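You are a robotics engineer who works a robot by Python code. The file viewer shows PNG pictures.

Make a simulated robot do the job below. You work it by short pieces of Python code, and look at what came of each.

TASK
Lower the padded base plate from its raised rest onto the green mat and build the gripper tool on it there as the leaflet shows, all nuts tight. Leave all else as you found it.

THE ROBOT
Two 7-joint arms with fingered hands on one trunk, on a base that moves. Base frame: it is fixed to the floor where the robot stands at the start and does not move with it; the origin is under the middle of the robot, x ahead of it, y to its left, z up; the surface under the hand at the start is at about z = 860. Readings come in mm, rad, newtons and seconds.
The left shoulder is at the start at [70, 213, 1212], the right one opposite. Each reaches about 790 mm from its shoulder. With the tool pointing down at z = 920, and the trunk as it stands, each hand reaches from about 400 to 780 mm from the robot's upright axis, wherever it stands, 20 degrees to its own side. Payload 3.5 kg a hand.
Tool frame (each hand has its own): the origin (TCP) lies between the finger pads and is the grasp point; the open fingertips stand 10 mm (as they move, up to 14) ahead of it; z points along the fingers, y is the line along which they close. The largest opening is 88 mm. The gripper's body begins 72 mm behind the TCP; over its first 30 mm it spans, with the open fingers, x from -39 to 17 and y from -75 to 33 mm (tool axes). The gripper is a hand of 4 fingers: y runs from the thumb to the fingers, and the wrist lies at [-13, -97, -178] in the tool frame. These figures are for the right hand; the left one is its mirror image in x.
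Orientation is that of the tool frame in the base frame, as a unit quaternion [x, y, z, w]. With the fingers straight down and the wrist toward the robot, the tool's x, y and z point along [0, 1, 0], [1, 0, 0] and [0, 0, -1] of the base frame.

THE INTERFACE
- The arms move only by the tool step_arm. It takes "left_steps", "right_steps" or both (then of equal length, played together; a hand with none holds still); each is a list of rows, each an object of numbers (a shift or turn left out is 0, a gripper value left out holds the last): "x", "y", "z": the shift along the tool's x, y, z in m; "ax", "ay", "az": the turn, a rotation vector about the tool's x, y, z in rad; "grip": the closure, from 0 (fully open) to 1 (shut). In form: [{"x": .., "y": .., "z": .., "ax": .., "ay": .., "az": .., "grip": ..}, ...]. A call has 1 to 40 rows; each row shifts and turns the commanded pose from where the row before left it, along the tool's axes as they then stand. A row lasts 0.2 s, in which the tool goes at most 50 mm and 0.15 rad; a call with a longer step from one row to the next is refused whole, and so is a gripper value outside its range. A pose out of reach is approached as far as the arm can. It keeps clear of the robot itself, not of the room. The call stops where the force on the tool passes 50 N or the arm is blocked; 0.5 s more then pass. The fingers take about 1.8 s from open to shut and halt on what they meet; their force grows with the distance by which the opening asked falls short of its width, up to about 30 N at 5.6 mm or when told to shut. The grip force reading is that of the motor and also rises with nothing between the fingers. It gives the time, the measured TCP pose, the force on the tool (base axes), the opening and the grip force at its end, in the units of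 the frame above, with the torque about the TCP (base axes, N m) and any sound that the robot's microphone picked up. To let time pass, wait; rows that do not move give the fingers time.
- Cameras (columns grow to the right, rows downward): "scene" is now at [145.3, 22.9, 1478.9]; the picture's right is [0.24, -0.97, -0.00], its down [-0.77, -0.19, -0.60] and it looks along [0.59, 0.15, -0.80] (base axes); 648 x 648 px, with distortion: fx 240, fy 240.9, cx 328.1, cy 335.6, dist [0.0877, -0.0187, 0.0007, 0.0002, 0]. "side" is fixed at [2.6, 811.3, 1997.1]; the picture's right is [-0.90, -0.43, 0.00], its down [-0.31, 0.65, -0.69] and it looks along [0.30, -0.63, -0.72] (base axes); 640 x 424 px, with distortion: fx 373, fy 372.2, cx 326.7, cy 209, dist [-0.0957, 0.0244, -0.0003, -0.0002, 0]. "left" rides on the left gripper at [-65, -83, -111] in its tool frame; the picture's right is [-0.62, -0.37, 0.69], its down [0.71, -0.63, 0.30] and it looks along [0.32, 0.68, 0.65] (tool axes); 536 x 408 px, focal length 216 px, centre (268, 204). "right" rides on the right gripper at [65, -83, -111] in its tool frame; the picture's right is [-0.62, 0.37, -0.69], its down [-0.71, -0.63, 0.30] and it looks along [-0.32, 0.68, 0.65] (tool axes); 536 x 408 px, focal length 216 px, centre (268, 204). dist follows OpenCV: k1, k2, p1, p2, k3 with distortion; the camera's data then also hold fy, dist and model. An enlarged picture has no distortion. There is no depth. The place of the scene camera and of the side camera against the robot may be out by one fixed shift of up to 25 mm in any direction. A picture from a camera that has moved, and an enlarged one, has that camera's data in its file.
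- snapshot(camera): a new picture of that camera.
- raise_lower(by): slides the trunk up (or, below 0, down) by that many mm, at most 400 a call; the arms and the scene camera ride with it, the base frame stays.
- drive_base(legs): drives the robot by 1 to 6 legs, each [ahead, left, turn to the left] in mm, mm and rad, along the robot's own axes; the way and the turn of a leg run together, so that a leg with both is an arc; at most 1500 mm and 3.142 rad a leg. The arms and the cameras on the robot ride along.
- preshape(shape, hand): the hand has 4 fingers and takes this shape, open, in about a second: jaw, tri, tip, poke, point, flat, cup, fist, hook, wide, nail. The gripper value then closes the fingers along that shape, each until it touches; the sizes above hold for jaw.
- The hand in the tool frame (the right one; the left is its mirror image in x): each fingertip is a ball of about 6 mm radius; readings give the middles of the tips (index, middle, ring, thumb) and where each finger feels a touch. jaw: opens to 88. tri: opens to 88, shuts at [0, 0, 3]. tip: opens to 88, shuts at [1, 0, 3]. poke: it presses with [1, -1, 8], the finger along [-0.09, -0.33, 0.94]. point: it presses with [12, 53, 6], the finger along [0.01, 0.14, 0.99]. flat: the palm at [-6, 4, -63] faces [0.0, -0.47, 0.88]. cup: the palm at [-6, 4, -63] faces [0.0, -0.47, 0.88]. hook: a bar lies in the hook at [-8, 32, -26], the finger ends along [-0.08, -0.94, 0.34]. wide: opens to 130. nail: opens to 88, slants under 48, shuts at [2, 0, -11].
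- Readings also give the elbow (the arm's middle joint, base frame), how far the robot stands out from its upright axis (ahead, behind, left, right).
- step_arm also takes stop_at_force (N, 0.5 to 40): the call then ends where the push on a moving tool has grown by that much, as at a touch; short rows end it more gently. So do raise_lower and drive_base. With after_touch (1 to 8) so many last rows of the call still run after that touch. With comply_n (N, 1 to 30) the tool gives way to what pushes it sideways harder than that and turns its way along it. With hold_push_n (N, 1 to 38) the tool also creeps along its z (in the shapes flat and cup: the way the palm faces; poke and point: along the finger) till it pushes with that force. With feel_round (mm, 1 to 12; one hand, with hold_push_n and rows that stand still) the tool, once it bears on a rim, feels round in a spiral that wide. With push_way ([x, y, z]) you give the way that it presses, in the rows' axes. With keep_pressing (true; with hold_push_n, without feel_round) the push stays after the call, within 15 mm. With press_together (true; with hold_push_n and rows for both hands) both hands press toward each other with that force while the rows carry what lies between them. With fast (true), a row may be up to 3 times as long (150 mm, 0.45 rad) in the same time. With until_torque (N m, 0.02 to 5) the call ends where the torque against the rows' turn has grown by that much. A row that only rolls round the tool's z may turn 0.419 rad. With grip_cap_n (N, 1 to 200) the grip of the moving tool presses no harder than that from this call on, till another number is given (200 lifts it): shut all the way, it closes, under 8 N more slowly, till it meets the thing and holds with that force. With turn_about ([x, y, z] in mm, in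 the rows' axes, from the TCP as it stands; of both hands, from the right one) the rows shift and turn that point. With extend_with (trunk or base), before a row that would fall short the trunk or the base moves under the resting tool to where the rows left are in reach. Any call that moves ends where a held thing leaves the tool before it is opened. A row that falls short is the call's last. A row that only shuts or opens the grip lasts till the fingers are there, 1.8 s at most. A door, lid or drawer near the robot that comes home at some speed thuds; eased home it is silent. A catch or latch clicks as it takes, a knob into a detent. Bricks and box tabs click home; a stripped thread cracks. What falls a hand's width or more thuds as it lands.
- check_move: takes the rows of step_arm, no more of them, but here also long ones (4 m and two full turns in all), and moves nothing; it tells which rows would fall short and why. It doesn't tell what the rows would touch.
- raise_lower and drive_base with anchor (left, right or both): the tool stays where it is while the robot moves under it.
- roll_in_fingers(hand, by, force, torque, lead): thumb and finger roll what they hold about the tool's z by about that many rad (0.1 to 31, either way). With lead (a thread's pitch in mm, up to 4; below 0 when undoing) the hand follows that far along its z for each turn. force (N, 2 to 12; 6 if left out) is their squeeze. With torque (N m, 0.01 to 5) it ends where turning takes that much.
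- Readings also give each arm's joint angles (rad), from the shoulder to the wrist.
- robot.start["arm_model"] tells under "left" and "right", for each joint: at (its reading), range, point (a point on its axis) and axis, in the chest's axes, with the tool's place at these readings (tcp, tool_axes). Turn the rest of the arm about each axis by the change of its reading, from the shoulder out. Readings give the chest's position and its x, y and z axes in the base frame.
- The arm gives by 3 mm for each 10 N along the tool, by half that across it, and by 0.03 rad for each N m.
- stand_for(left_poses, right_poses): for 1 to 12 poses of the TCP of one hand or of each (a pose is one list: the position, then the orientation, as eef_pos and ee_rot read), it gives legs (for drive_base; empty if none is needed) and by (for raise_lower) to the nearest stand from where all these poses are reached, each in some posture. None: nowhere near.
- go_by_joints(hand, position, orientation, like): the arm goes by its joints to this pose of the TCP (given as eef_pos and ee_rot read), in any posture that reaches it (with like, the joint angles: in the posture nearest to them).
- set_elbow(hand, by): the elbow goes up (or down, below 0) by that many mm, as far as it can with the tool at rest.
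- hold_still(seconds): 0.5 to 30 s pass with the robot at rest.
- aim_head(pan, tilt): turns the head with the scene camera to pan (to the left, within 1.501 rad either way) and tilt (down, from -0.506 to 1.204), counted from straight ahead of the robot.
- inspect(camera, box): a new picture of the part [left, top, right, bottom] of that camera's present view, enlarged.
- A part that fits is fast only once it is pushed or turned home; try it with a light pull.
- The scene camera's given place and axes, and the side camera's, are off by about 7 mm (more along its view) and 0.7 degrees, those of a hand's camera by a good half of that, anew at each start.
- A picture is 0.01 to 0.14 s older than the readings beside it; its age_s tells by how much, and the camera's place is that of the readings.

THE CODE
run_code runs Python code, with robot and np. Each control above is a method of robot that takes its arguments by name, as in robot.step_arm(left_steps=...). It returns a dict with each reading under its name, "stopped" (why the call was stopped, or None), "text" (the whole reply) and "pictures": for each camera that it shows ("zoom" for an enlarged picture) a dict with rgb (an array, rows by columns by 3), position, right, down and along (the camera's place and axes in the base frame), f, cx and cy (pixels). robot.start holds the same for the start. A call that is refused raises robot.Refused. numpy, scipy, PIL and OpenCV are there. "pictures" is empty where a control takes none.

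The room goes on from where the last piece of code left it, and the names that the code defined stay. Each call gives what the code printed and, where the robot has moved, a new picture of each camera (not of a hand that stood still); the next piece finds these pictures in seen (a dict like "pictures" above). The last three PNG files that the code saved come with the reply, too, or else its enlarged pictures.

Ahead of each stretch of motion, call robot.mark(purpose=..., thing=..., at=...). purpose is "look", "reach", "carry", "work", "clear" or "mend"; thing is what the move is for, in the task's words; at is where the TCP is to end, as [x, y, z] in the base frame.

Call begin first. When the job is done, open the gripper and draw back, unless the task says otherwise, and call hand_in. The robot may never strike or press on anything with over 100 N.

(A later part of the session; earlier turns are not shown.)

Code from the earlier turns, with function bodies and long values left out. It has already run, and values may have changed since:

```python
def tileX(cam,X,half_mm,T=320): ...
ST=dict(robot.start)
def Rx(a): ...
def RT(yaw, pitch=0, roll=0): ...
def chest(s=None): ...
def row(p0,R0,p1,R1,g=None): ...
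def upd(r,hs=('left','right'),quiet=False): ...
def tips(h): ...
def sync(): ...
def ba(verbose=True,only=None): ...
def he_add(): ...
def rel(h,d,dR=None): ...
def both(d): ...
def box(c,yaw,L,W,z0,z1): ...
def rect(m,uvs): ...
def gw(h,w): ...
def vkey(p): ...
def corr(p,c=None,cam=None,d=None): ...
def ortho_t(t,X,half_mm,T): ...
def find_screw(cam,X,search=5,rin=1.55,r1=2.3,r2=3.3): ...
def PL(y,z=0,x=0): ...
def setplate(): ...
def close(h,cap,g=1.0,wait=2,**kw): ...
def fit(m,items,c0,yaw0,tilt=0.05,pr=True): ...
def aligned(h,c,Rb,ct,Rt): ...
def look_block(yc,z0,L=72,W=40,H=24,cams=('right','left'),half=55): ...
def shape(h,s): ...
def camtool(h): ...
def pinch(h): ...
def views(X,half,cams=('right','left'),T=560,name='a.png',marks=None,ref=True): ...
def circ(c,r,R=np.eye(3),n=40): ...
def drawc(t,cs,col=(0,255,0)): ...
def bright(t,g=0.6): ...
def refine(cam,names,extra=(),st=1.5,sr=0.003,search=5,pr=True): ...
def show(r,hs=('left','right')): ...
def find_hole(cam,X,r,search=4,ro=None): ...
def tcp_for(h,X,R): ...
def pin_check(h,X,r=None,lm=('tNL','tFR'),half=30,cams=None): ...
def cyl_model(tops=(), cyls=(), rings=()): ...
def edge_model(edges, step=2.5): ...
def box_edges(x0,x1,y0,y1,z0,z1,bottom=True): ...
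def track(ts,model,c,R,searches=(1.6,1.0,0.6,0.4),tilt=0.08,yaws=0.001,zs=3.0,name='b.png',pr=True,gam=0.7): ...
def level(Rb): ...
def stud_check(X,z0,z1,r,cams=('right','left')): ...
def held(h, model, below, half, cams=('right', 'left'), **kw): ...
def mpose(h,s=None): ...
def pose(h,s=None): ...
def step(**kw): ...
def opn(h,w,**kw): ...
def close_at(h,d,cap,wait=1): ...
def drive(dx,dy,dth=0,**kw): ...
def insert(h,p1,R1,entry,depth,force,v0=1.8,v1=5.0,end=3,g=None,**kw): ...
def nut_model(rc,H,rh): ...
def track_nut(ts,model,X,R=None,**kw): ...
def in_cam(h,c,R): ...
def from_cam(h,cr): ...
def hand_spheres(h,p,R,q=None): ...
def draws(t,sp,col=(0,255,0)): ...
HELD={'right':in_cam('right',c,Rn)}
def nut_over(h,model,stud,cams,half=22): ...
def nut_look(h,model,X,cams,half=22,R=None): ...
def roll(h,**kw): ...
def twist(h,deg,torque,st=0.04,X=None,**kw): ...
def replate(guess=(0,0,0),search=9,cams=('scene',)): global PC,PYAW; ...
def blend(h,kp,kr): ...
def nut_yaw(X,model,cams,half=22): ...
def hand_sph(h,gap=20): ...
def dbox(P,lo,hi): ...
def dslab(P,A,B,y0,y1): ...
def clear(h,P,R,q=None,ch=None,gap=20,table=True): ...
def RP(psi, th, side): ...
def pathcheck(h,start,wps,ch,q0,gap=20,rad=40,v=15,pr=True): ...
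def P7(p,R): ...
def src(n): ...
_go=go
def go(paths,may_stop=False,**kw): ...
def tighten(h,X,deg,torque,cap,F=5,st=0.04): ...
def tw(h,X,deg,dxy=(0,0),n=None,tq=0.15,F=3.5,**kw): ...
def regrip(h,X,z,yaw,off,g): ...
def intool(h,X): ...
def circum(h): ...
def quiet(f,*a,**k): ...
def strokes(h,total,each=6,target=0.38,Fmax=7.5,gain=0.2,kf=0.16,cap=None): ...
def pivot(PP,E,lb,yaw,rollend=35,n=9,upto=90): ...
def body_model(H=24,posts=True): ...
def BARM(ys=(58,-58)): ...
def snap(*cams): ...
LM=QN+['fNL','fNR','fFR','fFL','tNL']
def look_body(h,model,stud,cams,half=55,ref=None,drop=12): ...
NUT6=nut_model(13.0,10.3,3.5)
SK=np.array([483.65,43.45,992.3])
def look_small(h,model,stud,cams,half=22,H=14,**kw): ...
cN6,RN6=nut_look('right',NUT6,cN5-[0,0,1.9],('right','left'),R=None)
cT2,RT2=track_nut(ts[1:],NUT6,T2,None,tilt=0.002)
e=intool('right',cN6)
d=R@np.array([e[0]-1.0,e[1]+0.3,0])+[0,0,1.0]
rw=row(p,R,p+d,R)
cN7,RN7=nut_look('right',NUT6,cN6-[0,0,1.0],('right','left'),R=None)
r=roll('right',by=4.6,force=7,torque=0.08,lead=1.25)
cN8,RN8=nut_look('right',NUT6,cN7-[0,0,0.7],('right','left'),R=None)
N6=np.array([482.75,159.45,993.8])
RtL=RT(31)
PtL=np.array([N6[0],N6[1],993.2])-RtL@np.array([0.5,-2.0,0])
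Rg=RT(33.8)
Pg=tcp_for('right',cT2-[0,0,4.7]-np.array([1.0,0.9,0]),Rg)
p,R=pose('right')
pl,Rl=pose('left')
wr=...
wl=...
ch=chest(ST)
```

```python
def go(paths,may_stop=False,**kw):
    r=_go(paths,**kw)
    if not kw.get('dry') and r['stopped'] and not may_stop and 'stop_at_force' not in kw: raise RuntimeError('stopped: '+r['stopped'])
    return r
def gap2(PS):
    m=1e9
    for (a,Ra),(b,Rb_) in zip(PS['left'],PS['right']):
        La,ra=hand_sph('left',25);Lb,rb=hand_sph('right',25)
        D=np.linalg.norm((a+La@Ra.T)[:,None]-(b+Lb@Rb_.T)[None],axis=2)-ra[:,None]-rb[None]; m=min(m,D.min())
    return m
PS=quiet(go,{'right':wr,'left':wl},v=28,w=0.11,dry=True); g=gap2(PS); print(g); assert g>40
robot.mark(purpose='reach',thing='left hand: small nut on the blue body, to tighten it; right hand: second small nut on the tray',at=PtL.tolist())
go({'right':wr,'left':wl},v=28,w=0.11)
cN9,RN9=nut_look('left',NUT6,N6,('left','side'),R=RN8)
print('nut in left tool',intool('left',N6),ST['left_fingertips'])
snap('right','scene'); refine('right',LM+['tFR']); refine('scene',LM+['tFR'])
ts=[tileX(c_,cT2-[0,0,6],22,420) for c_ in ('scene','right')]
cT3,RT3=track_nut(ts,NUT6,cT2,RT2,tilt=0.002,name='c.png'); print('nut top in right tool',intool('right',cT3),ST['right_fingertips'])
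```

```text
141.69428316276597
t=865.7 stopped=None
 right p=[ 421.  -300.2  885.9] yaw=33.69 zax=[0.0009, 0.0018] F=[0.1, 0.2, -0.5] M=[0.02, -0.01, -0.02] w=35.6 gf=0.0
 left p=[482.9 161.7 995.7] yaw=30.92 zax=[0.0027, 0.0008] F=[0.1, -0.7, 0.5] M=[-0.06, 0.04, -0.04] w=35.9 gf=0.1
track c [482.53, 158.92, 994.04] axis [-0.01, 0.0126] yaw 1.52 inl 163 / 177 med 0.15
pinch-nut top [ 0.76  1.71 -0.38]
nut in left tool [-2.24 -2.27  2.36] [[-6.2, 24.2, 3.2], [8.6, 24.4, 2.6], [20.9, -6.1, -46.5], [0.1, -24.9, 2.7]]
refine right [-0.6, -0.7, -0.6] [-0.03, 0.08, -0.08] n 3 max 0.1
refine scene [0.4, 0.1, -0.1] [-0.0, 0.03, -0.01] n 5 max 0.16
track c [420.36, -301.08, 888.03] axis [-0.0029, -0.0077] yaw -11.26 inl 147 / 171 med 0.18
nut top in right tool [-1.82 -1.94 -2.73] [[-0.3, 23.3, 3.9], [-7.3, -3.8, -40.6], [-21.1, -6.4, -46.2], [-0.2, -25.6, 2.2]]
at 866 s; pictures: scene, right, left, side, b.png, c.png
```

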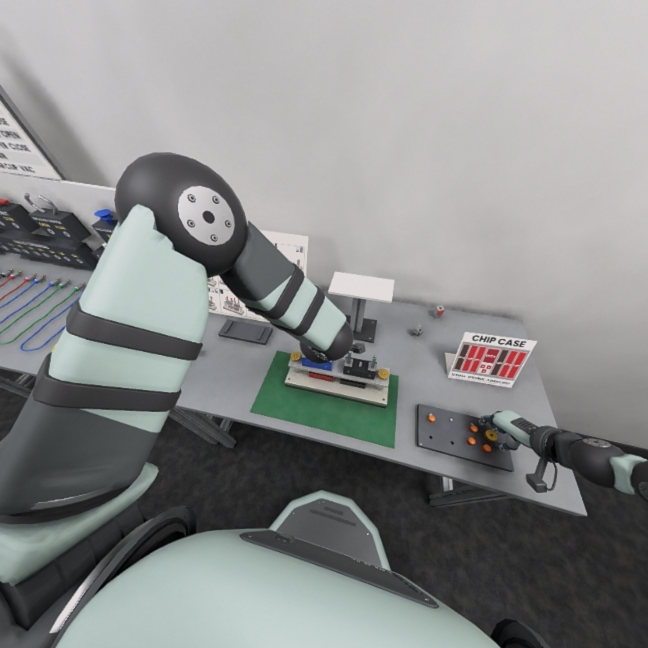

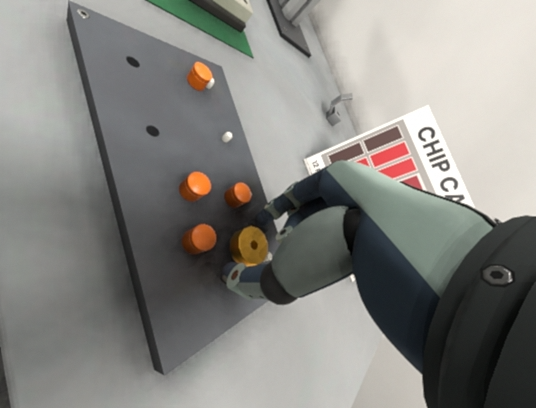

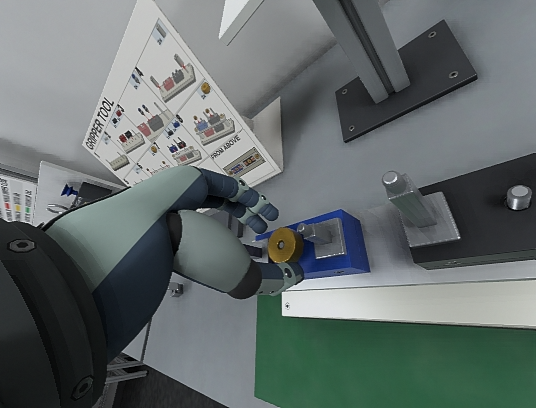

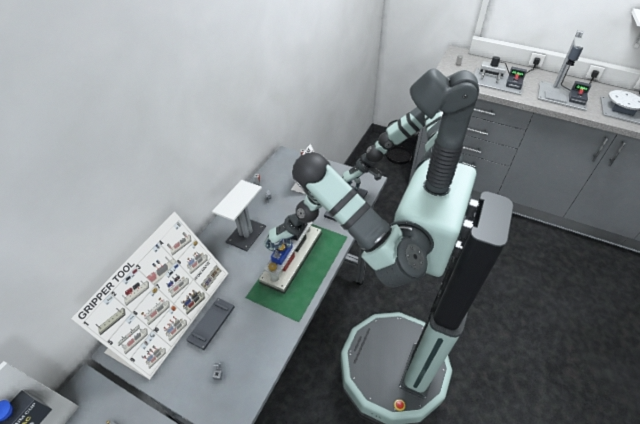

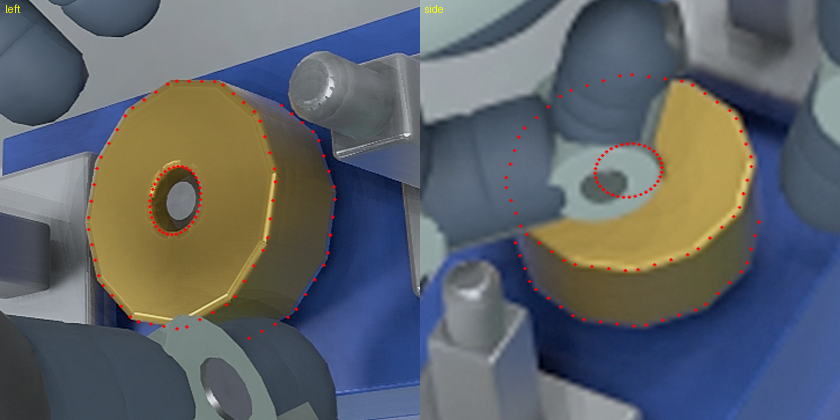

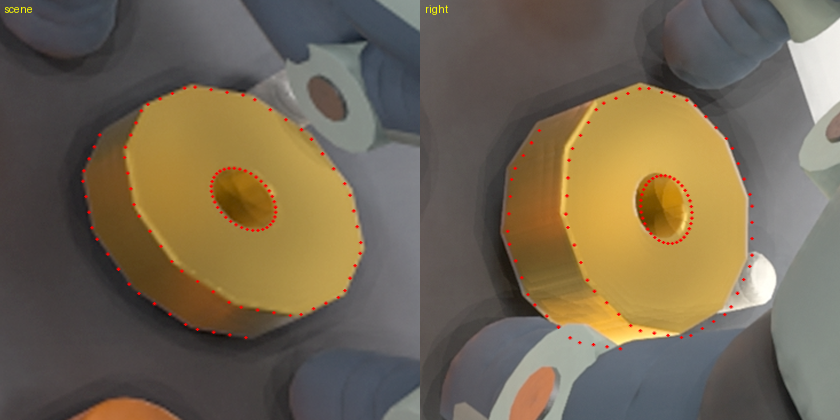

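```python
c_,R_=track([tileX('left',N6-[0,0,6],22,420)],NUT6,cN9,level(RN9),searches=(1.2,0.6,0.4),tilt=0.003,yaws=0.1,zs=0.3)
e=intool('left',c_); print(e)
robot.mark(purpose='work',thing='tighten the small nut on the blue body',at=[483.5,159.5,993])
p,R=pose('left'); d=R@np.array([e[0]-0.2,e[1]+1.2,e[2]+0.8])
rw=row(p,R,p+d,R)
upd(step(left_steps=[rw,{'x':0},{'x':0},{'grip':1.0},{'x':0},{'x':0}],grip_cap_n=12),('left',))
print(pose('left')[0],ST['left_fingertips'],circum('left'))
snap('left'); refine('left',LM)
c_,R_=track([tileX('left',N6-[0,0,6],22,420)],NUT6,N6,R_,searches=(2,1.2,0.6,0.4),tilt=0.003,yaws=0.1,zs=0.3); print(intool('left',c_))
```

```text
track c [482.55, 158.55, 994.55] axis [0.0001, 0.0002] yaw 1.91 inl 92 / 98 med 0.07
[-2.91 -2.9   1.61]
t=868.4 stopped=None
 left p=[483.5 158.3 994. ] yaw=30.92 zax=[0.0027, 0.0008] F=[-1.2, 0.3, -0.6] M=[-0.01, -0.03, 0.0] w=18.8 gf=10.3
  [left_mean force] [0.23, -0.16, -0.02]
  [left_touch] [[-5.4, 9.1, 3.0], [5.9, 11.6, 2.4], None, [0.7, -12.9, 1.8]]
[483.27 158.23 993.64] [[-7.1, 12.0, 3.2], [7.8, 15.0, 4.0], [21.1, -5.7, -52.7], [0.4, -17.4, 2.9]] (array([ 3.3, -1. ]), 16.6)
refine left [1.4, 1.8, -0.7] [-0.12, 0.01, -0.04] n 5 max 0.12
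track c [482.65, 159.07, 993.87] axis [0.0002, 0.0002] yaw 3.06 inl 74 / 77 med 0.11
[ 0.96  0.07 -0.57]
at 868 s; pictures: scene, left, side, b.png
```

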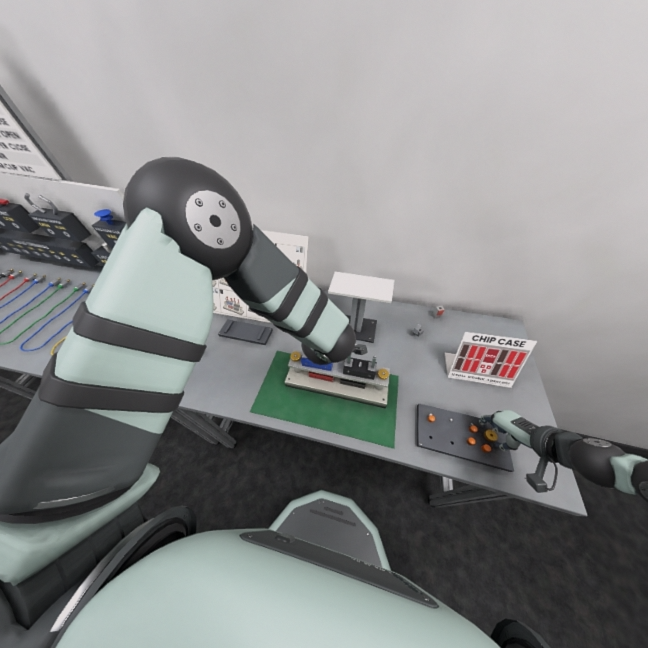

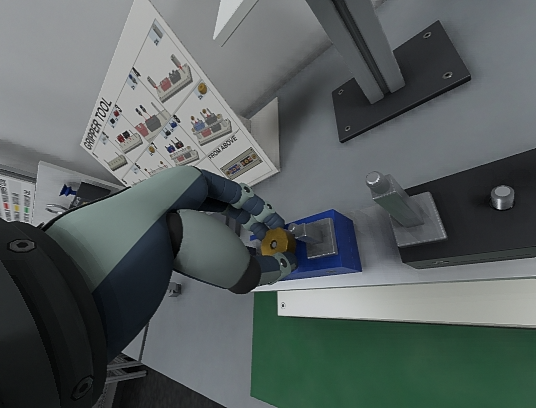

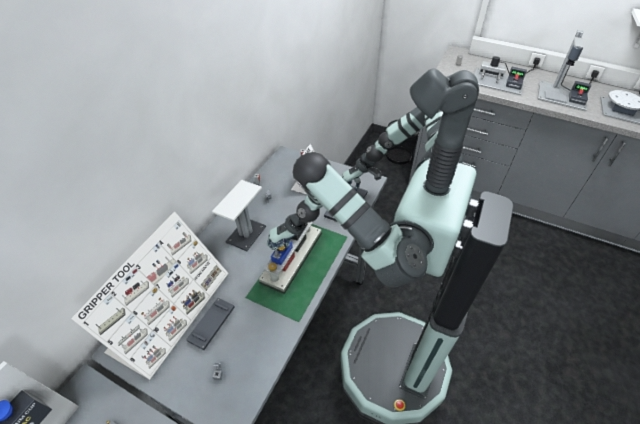

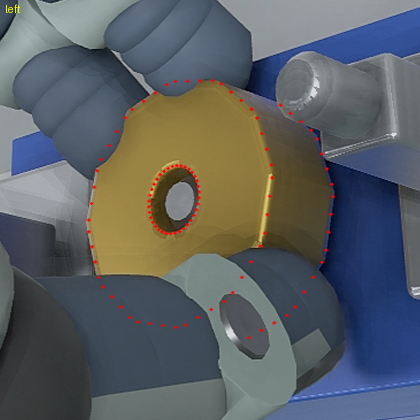

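```python
r=strokes('left',66,each=11,target=0.30,Fmax=7.0,gain=0.3,kf=0,cap=20)
snap('left'); refine('left',LM)
c_,R_=track_nut([tileX('left',N6-[0,0,6],22,420)],NUT6,N6,None,tilt=0.003,zs=0.3); print(intool('left',c_))
```

```text
t 869.4 yaw 20.2 F [-0.4 -0.5 -0.4] Mz 0.06 gf 20.1 (array([ 0.6, -1.3]), 15.3) None None
t 870.4 yaw 9.2 F [-2.5  0.  -0.3] Mz 0.15 gf 20.2 (array([ 1.6, -1.1]), 15.8) None None
t 871.4 yaw -1.9 F [-2.6 -2.5 -0.2] Mz 0.17 gf 20.2 (array([ 0.7, -1.3]), 15.4) None None
t 872.3 yaw -12.6 F [-2.6 -3.4 -0.2] Mz 0.19 gf 19.3 (array([ 0.7, -1.1]), 15.3) None None
t 873.2 yaw -23.6 F [-3.9 -3.2  0.2] Mz 0.24 gf 20.0 (array([ 0.7, -1.2]), 15.3) None None
t 874.2 yaw -34.7 F [-4.9 -2.6 -0.5] Mz 0.25 gf 19.7 (array([ 0.7, -1.2]), 15.3) None None
refine left [0.8, -0.2, 0.0] [-0.01, 0.04, 0.02] n 4 max 0.19
track c [482.63, 159.45, 993.56] axis [0.0018, 0.0008] yaw 10.03 inl 75 / 77 med 0.10
[ 0.99 -0.38 -0.18]
at 874 s; pictures: scene, left, side, b.png
```

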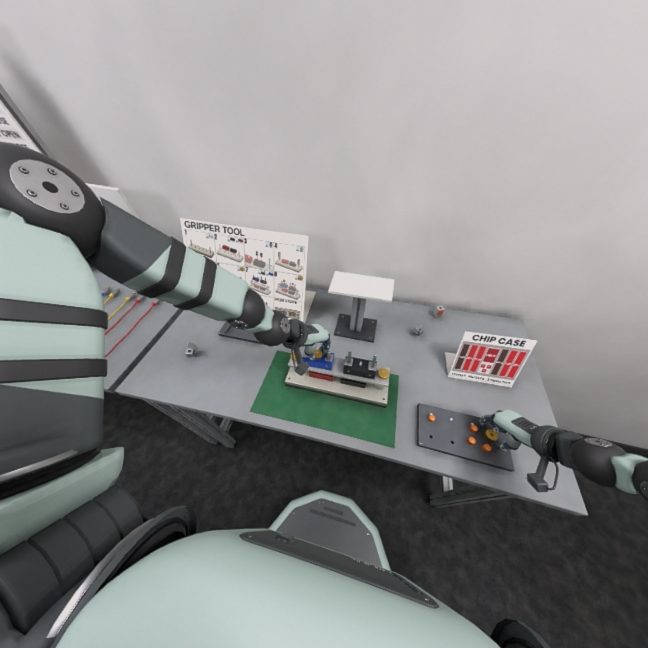

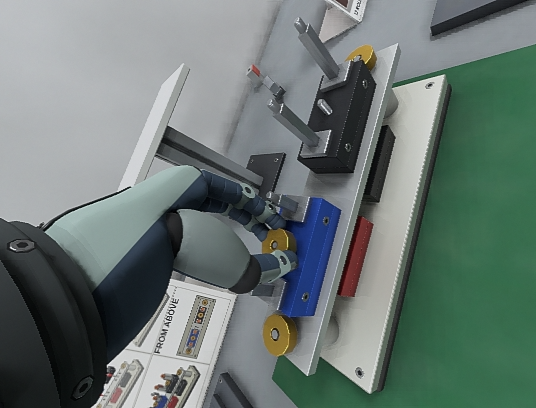

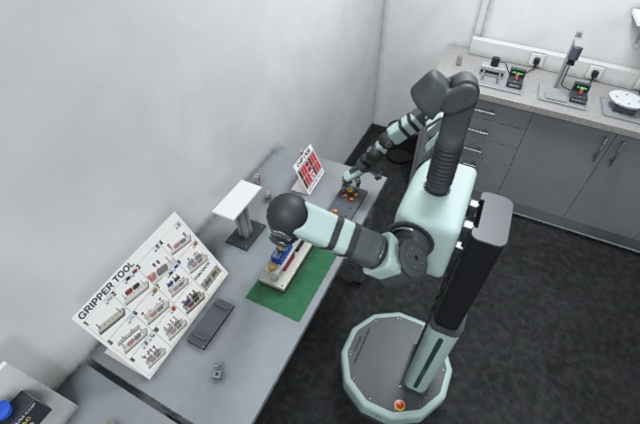

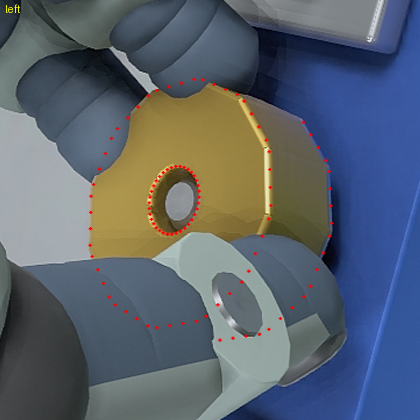

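```python
def regrip2(h,Xn,model,yaw,want,g=34,cap=12,R0=None):
    opn(h,g); blend(h,1,0.5)
    snap(h); refine(h,LM,pr=False)
    c_,R_=track([tileX(h,Xn-[0,0,6],22,420)],model,Xn,R0,searches=(2,1.2,0.6,0.4),tilt=0.003,yaws=0.1,zs=0.2)
    e=intool(h,c_); p,R=pose(h); X=p+R@e; R1=RT(yaw); pt=X-R1@np.array(want,float)
    go({h:[(pt,R1,None,0)]},w=0.14,v=10,acc=2)
    return centre_close(h,Xn,model,want,R_,cap)
def centre_close(h,Xn,model,want,R_,cap=12):
    snap(h); refine(h,LM,pr=False)
    c_,R_=track([tileX(h,Xn-[0,0,6],22,420)],model,Xn,R_,searches=(2,1.2,0.6,0.4),tilt=0.003,yaws=0.1,zs=0.2)
    e=intool(h,c_); print('in tool',e); p,R=pose(h); d=R@(e-np.array(want,float))*0.85
    upd(step(**{h+'_steps':[row(p,R,p+d,R),{'x':0},{'grip':1.0},{'x':0},{'x':0}]},grip_cap_n=cap),(h,))
    snap(h); refine(h,LM,pr=False)
    c_,R_=track([tileX(h,Xn-[0,0,6],22,420)],model,Xn,R_,searches=(2,1.2,0.6,0.4),tilt=0.003,yaws=0.1,zs=0.2)
    print('in tool',intool(h,c_),circum(h),ST[h+'_fingertips']); return c_,R_
N6=np.array([482.7,159.4,993.7])
c_,R_=regrip2('left',N6,NUT6,12,(0.3,-0.3,-0.8),R0=R_)
```

```text
track c [482.65, 159.17, 993.8] axis [0.0021, 0.0007] yaw 10.32 inl 95 / 95 med 0.08
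t=878.3 stopped=None
 left p=[484.5 158.4 991.9] yaw=11.77 zax=[-0.0025, -0.0031] F=[0.1, -0.2, 1.1] M=[0.01, 0.06, -0.04] w=35.0 gf=0.0
track c [482.39, 158.74, 994.43] axis [0.0016, -0.0004] yaw 10.01 inl 92 / 102 med 0.07
in tool [-0.59 -0.67 -2.02]
t=880.4 stopped=None
 left p=[483.7 158.7 994.4] yaw=11.61 zax=[-0.0028, -0.0003] F=[0.4, -0.6, -0.5] M=[-0.04, 0.01, 0.04] w=18.5 gf=8.1
  [left_mean force] [0.51, -0.07, 0.09]
  [left_touch] [[-5.6, 9.0, 2.6], [5.5, 10.4, 2.9], None, [1.2, -13.5, 2.1]]
track c [482.5, 159.06, 993.84] axis [0.0016, -0.0011] yaw 10.05 inl 76 / 84 med 0.09
in tool [ 0.06 -0.54 -0.14] (array([ 0.7, -2. ]), 16.0) [[-7.2, 11.9, 3.2], [7.2, 12.6, 3.4], [21.2, -5.6, -51.1], [-0.4, -18.0, 1.8]]
at 880 s; pictures: scene, left, side, b.png
```

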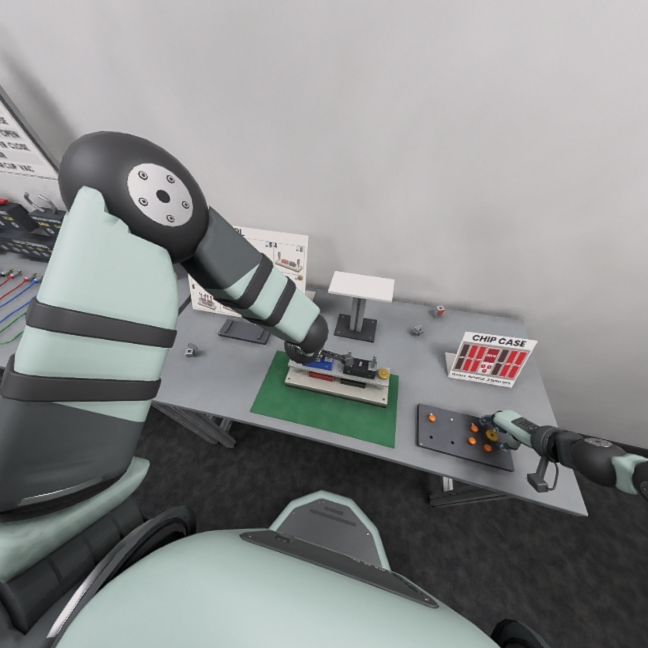

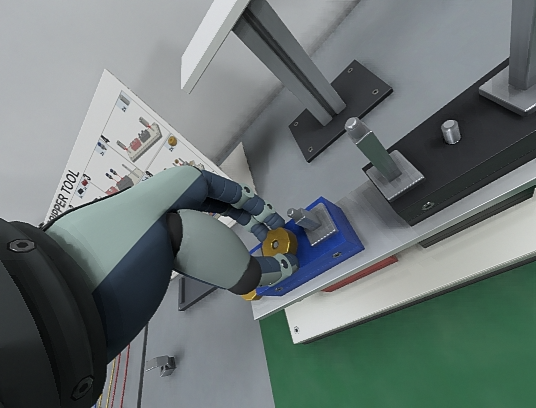

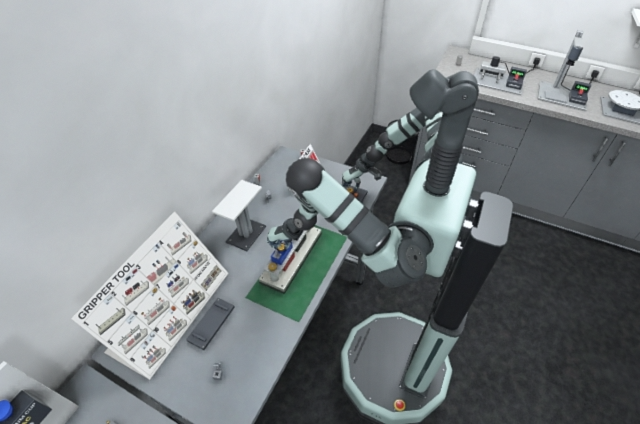

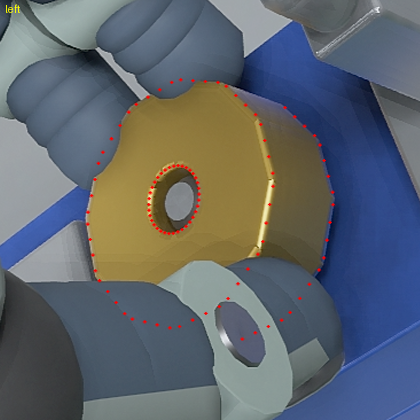

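```python
r=strokes('left',48,each=12,target=0.33,Fmax=7.0,gain=0.3,kf=0,cap=21)
snap('left'); refine('left',LM)
c_,R_=track_nut([tileX('left',N6-[0,0,6],22,420)],NUT6,N6,None,tilt=0.003,zs=0.3); print(intool('left',c_))
snap('right')
cT4,RT4=track([tileX('right',cT3-[0,0,6],22,420)],NUT6,cT3,level(RT3),searches=(2,1.2,0.6,0.4),tilt=0.003,yaws=0.1,zs=0.3,name='c.png'); print(intool('right',cT4))
```

```text
t 881.5 yaw 0.0 F [ 0.8  2.5 -0.1] Mz 0.21 gf 21.1 (array([-1.2, -1.3]), 15.9) None None
t 882.5 yaw -11.4 F [-1.4  6.   0.3] Mz 0.25 gf 20.8 (array([-1.4, -1.1]), 15.4) None None
t 883.5 yaw -23.7 F [ 1.   6.9 -0.4] Mz 0.3 gf 21.0 (array([-2.5, -2.2]), 15.9) None None
t 884.4 yaw -35.7 F [2.1 7.9 1.4] Mz 0.29 gf 20.6 (array([-1.2, -1.5]), 15.7) None None
refine left [-0.2, 0.4, 0.1] [0.02, 0.06, -0.05] n 4 max 0.2
track c [482.64, 159.31, 993.59] axis [0.0578, -0.0056] yaw -1.59 inl 66 / 77 med 0.10
[-3.66 -0.32 -0.12]
track c [421.7, -300.37, 888.18] axis [-0.0002, 0.0001] yaw -12.21 inl 93 / 95 med 0.07
[-1.67 -2.91 -1.77]
at 884 s; pictures: scene, left, side, b.png, c.png
```

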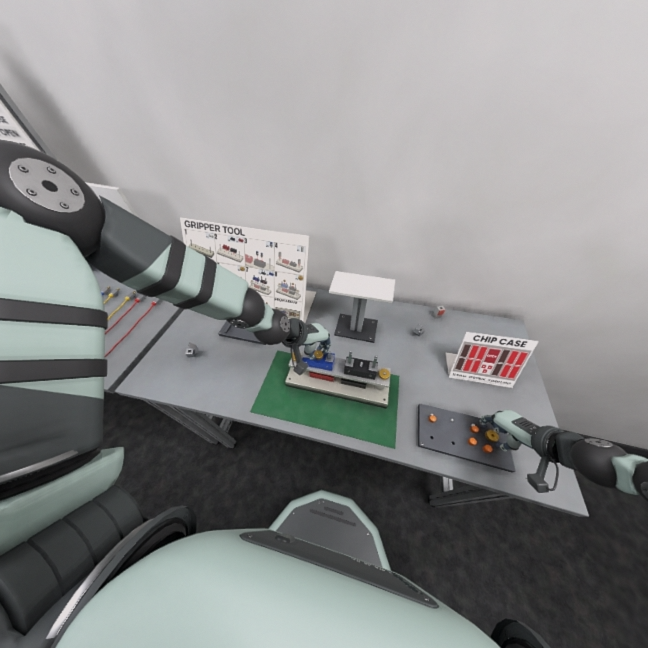

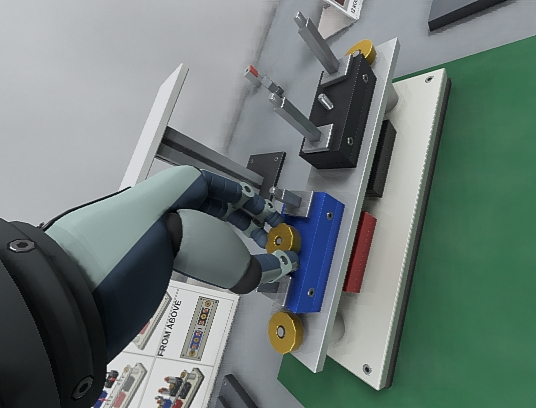

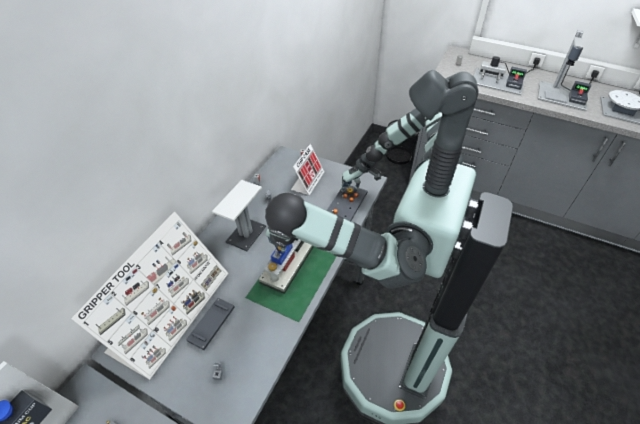

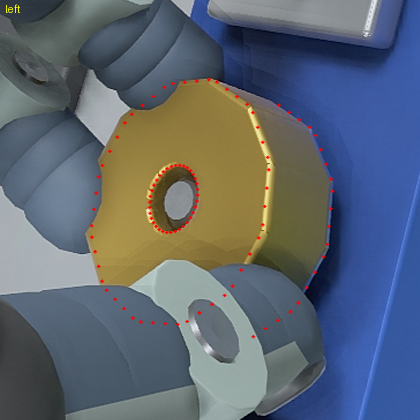

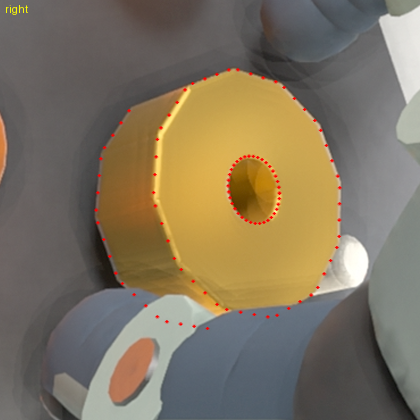

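```python
robot.mark(purpose='clear',thing='small nut on the blue body',at=[440,305,1070])
opn('left',35); blend('left',1,0.5)
pl,Rl=pose('left'); p,R=pose('right'); e=intool('right',cT4)
d=R@(e-np.array([1.1,-0.7,-1.3]))
robot.mark(purpose='reach',thing='second small nut on the tray (left hand draws back)',at=(p+d).tolist())
go({'left':[(pl+[0,0,55],Rl,gw('left',45),25),(np.array([440,305,1070.]),RT(-57),None,0)],'right':[(p+d,R,None,0)]},v=30)
snap('right'); refine('right',LM+['tFR'])
cT4,RT4=track([tileX('right',cT4-[0,0,6],22,420)],NUT6,cT4,RT4,searches=(2,1.2,0.6,0.4),tilt=0.003,yaws=0.1,zs=0.3,name='c.png'); e=intool('right',cT4); print(e)
p,R=pose('right'); d=R@(e-np.array([1.1,-0.7,-1.3]))*0.8
close_at('right',d,10,wait=2)
snap('right')
c_,R_=track([tileX('right',cT4-[0,0,6],22,420)],NUT6,cT4,RT4,searches=(1.6,1.0,0.5),tilt=0.05,yaws=0.1,zs=0.3)
e=intool('right',c_); print('nut top in tool',e,ST['right_fingertips']); HELD['right']=in_cam('right',c_,R_)
```

```text
t=890.0 stopped=None
 left p=[ 441.8  300.1 1069.1] yaw=-57.59 zax=[-0.0035, -0.0094] F=[0.0, -0.6, 1.1] M=[0.01, -0.03, -0.01] w=44.6 gf=0.0
 right p=[ 420.5 -303.3  886.7] yaw=33.69 zax=[0.0009, 0.0018] F=[0.3, 0.7, -0.9] M=[-0.03, 0.0, -0.01] w=35.6 gf=0.0
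refine right [-0.6, 0.0, -0.4] [-0.01, 0.09, 0.0] n 3 max 0.09
track c [419.73, -300.98, 889.04] axis [0.0008, 0.0001] yaw -12.26 inl 100 / 103 med 0.09
[ 2.19 -0.43 -2.23]
t=892.4 stopped=None
 right p=[ 420.5 -303.   887.8] yaw=33.69 zax=[0.0009, 0.0018] F=[-0.1, 0.3, 1.3] M=[0.0, 0.0, 0.01] w=20.0 gf=4.5
  [right_mean force] [0.03, -0.03, 0.33]
  [right_touch] [[2.2, 11.9, 3.6], None, None, [2.5, -13.1, 1.6]]
track c [420.21, -300.6, 888.95] axis [0.112, 0.1267] yaw -15.03 inl 34 / 39 med 0.08
nut top in tool [ 0.76 -0.33 -2.96] [[0.7, 16.3, 4.0], [-7.3, -2.9, -46.6], [-20.4, -5.6, -53.2], [0.0, -18.2, 1.9]]
at 892 s; pictures: scene, right, left, side, c.png, b.png
```

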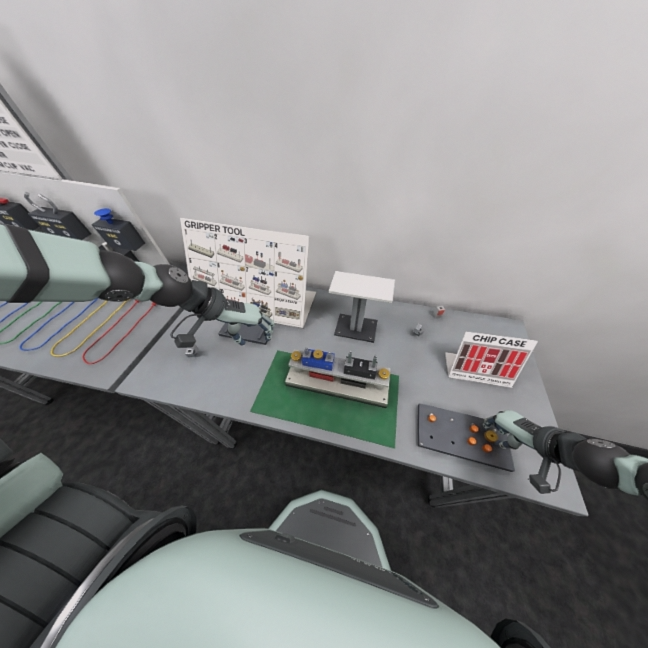

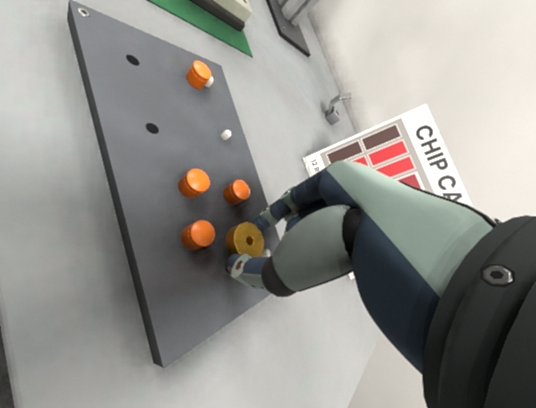

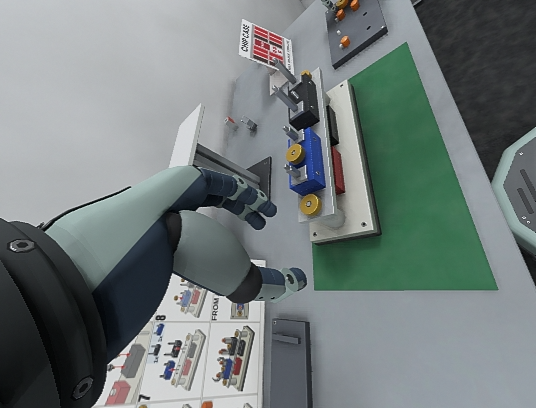

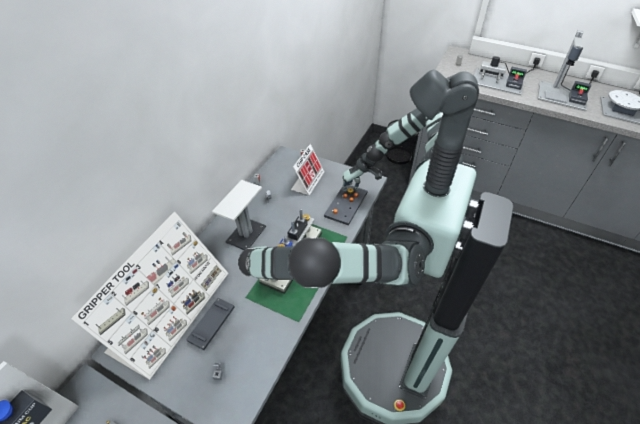

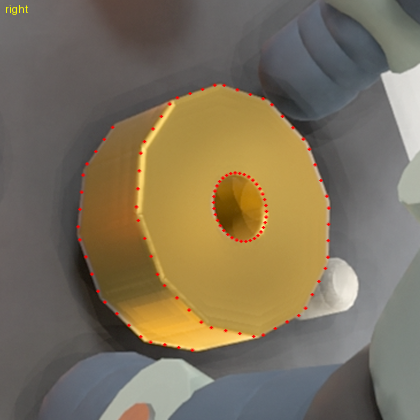

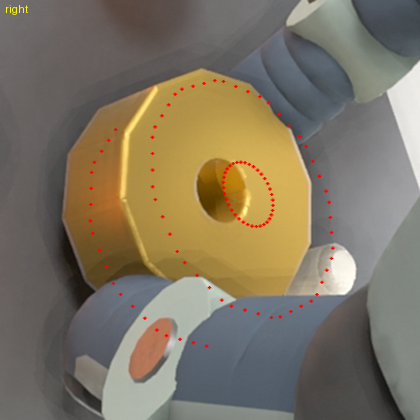

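```python
t=tileX('right',cT4-[0,0,6],22,420); p,R=pose('right')
c_,R_=track([t],NUT6,cT4+R@np.array([1.8,0,0]),RT4,searches=(2.5,1.6,1.0,0.5),tilt=0.02,yaws=0.1,zs=0.3)
e=intool('right',c_); print('nut top in tool',e); HELD['right']=in_cam('right',c_,R_)
```

```text
track c [417.98, -299.35, 887.92] axis [0.0059, 0.0011] yaw -11.86 inl 84 / 91 med 0.07
nut top in tool [ 3.04 -1.49 -1.93]
at 892 s; pictures: b.png
```

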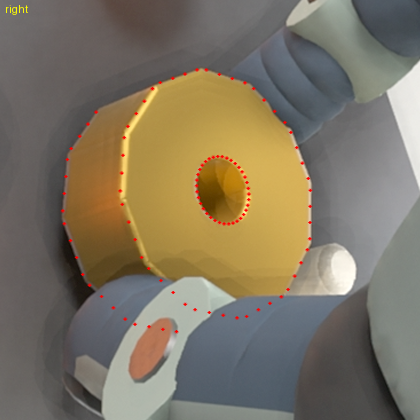

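```python
p,R=pose('right')
Rt=RT(33); Pt=SK+[0,0,14+2.5]-Rt@e
wp=[(p+[0,0,50],R,None,25),(np.array([425,-130,1040.]),RT(34),None,60),(Pt+[0,0,62],Rt,None,25),(Pt,Rt,None,0)]
pathcheck('right',(p,R),wp+[(Pt-[0,0,15],Rt,None,0)],chest(ST),np.array(ST['right_joint angles']),gap=16)
robot.mark(purpose='carry',thing='small nut onto the black body\'s stud',at=(Pt-[0,0,11]).tolist())
r=upd(step(right_steps=[{'x':0}]*2),('right',)); assert r['right_gripper_force']>8
go({'right':wp},v=30,w=0.11)
cM,RM,ts=look_small('right',NUT6,SK,('scene','right','left'))
s_,_=track([tileX(c_,SK-[0,0,6],12,300) for c_ in ('scene','right','left')],cyl_model(cyls=[(-11,-2,3.0)]),SK,np.eye(3),tilt=0.001,zs=0.01,searches=(1.0,0.6,0.4),name='a.png')
```

```text
right ikerr 0.1 [2.01, 0.22, 0.85, 1.92, 0.52, 0.34, -0.56] {'table': (36, 11, [420.0, -303.0, 890.0]), 'tool': (-3, 10, [487.0, 42.0, 992.0])}
t=892.8 stopped=None
 right p=[ 420.6 -303.5  887.9] yaw=33.79 zax=[0.0009, 0.0018] F=[-1.0, 0.5, 0.1] M=[0.0, 0.01, -0.03] w=19.9 gf=4.7
  [right_mean force] [-0.11, 0.3, 1.02]
  [right_touch] [[2.7, 12.0, 4.2], None, None, [2.6, -13.1, 2.3]]
Traceback (most recent call last):
  File "code174", line 6, in <module>
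    r=upd(step(right_steps=[{'x':0}]*2),('right',)); assert r['right_gripper_force']>8
                                                            ^^^^^^^^^^^^^^^^^^^^^^^^^^
AssertionError
at 893 s; pictures: scene, side
```

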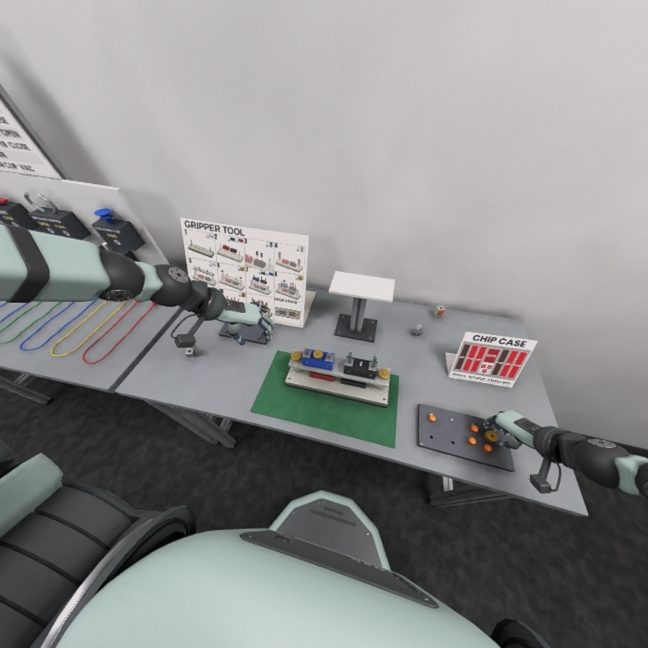

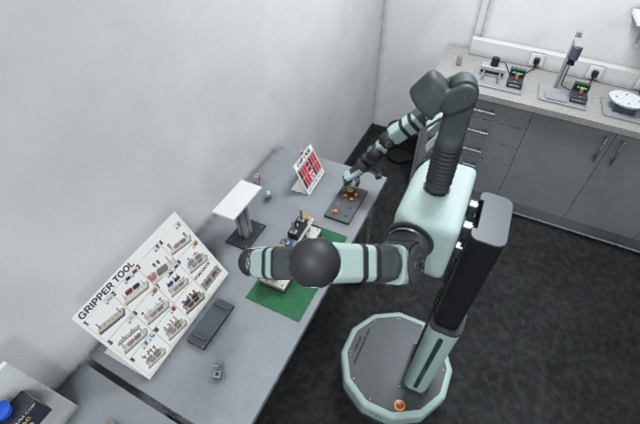

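```python
robot.mark(purpose='mend',thing='re-centre the pinch on the second small nut',at=[419,-301.5,887.5])
opn('right',30); blend('right',0.5,0.3)
snap('right')
c_,R_=track([tileX('right',c_-[0,0,6],22,420)],NUT6,c_,R_,searches=(2.5,1.6,1.0,0.5),tilt=0.003,yaws=0.1,zs=0.3); e=intool('right',c_); print(e)
p,R=pose('right'); d=R@(e-np.array([0.6,-0.9,-1.9]))
upd(step(right_steps=[row(p,R,p+d,R),{'x':0},{'x':0}]),('right',))
snap('right')
c_,R_=track([tileX('right',c_-[0,0,6],22,420)],NUT6,c_,R_,searches=(2.5,1.6,1.0,0.5),tilt=0.003,yaws=0.1,zs=0.3); e=intool('right',c_); print(e)
assert abs(e[0]-0.9)<0.9
upd(step(right_steps=[{'grip':1.0},{'x':0},{'x':0}],grip_cap_n=10),('right',))
snap('right')
c_,R_=track([tileX('right',c_-[0,0,6],22,420)],NUT6,c_,R_,searches=(2.5,1.6,1.0,0.5),tilt=0.02,yaws=0.1,zs=0.3); e=intool('right',c_); print(e); HELD['right']=in_cam('right',c_,R_)
```

```text
track c [417.95, -299.86, 888.0] axis [0.0049, 0.001] yaw -11.67 inl 93 / 99 med 0.07
[ 3.08 -1.51 -1.88]
t=895.1 stopped=None
 right p=[ 418.9 -300.8  888.6] yaw=33.69 zax=[0.0009, 0.0018] F=[0.0, -0.9, -0.1] M=[0.0, 0.01, 0.02] w=29.2 gf=0.0
  [right_mean force] [-0.6, 0.03, 0.1]
track c [417.56, -300.58, 889.39] axis [0.0042, 0.0008] yaw -11.86 inl 92 / 98 med 0.08
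[ 1.21 -0.98 -1.54]
t=896.4 stopped=None
 right p=[ 418.7 -300.5  888.3] yaw=33.69 zax=[0.0009, 0.0018] F=[0.1, -0.3, 0.5] M=[-0.01, 0.0, -0.03] w=20.1 gf=4.7
  [right_mean force] [-0.37, 0.11, 0.19]
  [right_touch] [[2.5, 11.5, 3.0], None, None, [2.2, -13.7, 3.5]]
track c [416.25, -299.52, 889.47] axis [-0.007, 0.0021] yaw -11.39 inl 85 / 88 med 0.09
[ 2.48 -1.46 -1.82]
at 896 s; pictures: scene, side, b.png
```

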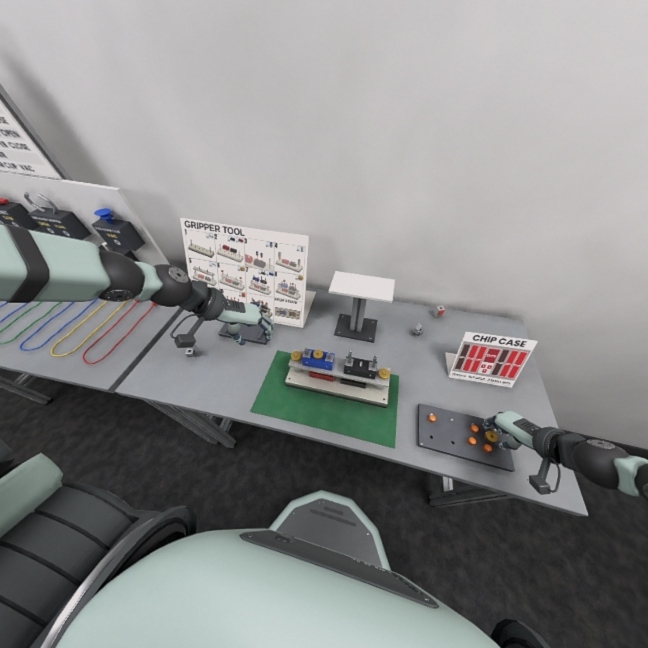

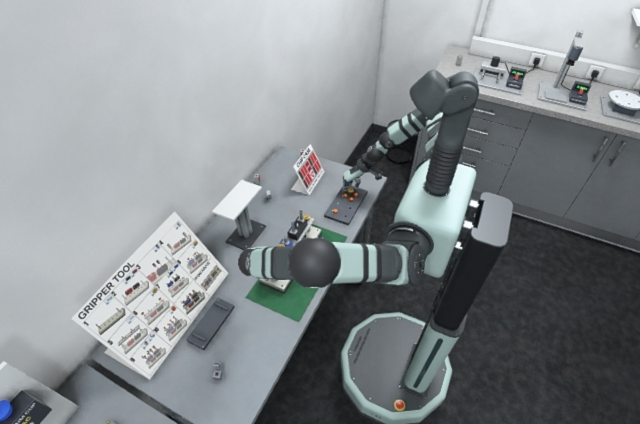

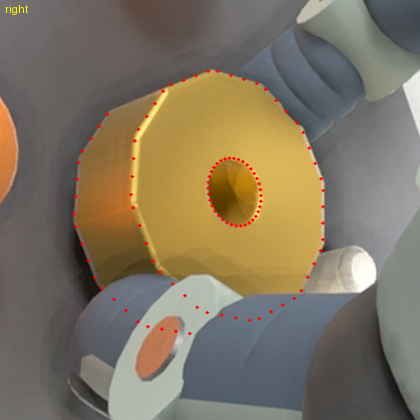

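```python
p,R=pose('right')
Rt=RT(33); Pt=SK+[0,0,14+2.5]-Rt@e
robot.mark(purpose='carry',thing='small nut onto the black body\'s stud',at=(Pt-[0,0,11]).tolist())
go({'right':[(p+[0,0,25],R,None,0)]},v=10,acc=2)
snap('right'); cc,Rc=from_cam('right',HELD['right'])
c_,R_=track([tileX('right',cc-[0,0,6],22,420)],NUT6,cc,Rc,searches=(2.5,1.6,1.0,0.5),tilt=0.05,yaws=0.1,zs=0.3,name='c.png'); e2=intool('right',c_); print(e2)
assert np.linalg.norm(e2-e)<1.5 and ST['right_gripper_force']>3.5
HELD['right']=in_cam('right',c_,R_)
wp=[(p+[0,0,60],R,None,25),(np.array([425,-130,1040.]),RT(34),None,60),(Pt+[0,0,62],Rt,None,25),(Pt,Rt,None,0)]
go({'right':wp},v=28,w=0.11)
cM,RM,ts=look_small('right',NUT6,SK,('scene','right','left'))
s_,_=track([tileX(c_,SK-[0,0,6],12,300) for c_ in ('scene','right','left')],cyl_model(cyls=[(-11,-2,3.0)]),SK,np.eye(3),tilt=0.001,zs=0.01,searches=(1.0,0.6,0.4),name='a.png')
```

```text
t=897.9 stopped=None
 right p=[ 418.2 -300.4  912.7] yaw=33.69 zax=[0.0009, 0.0018] F=[-0.1, -0.7, -0.3] M=[0.01, 0.03, -0.02] w=20.9 gf=4.4
  [right_touch] [[1.7, 11.8, 2.6], None, None, [2.1, -13.9, 2.6]]
track c [417.96, -299.03, 914.16] axis [-0.0021, -0.0125] yaw -10.22 inl 79 / 89 med 0.10
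[ 2.49 -1.53 -1.75]
t=903.0 stopped=None
 right p=[ 486.9   41.2 1006.9] yaw=33.28 zax=[-0.0027, -0.0008] F=[0.6, -0.6, -0.5] M=[0.0, 0.01, 0.0] w=20.2 gf=4.7
  [right_touch] [[2.0, 11.5, 3.1], None, None, [2.5, -13.7, 3.5]]
refine scene [0.3, 0.0, -0.1] [0.01, 0.02, 0.01] n 6 max 0.05
refine right [0.4, -0.3, -0.4] [-0.04, 0.09, 0.08] n 5 max 0.2
refine left [0.1, 0.0, -0.5] [0.07, -0.01, -0.09] n 5 max 0.12
from hand [ 484.5    42.95 1008.66]
track c [485.16, 43.21, 1007.85] axis [-0.0082, 0.0054] yaw -11.10 inl 234 / 256 med 0.12
bottom [485.27  43.14 993.85] off [ 1.62 -0.31  1.55]
track c [483.44, 43.28, 992.3] axis [0.0, 0.0] yaw 0.00 inl 11 / 12 med 0.04
at 903 s; pictures: scene, right, side, c.png, b.png, a.png
```

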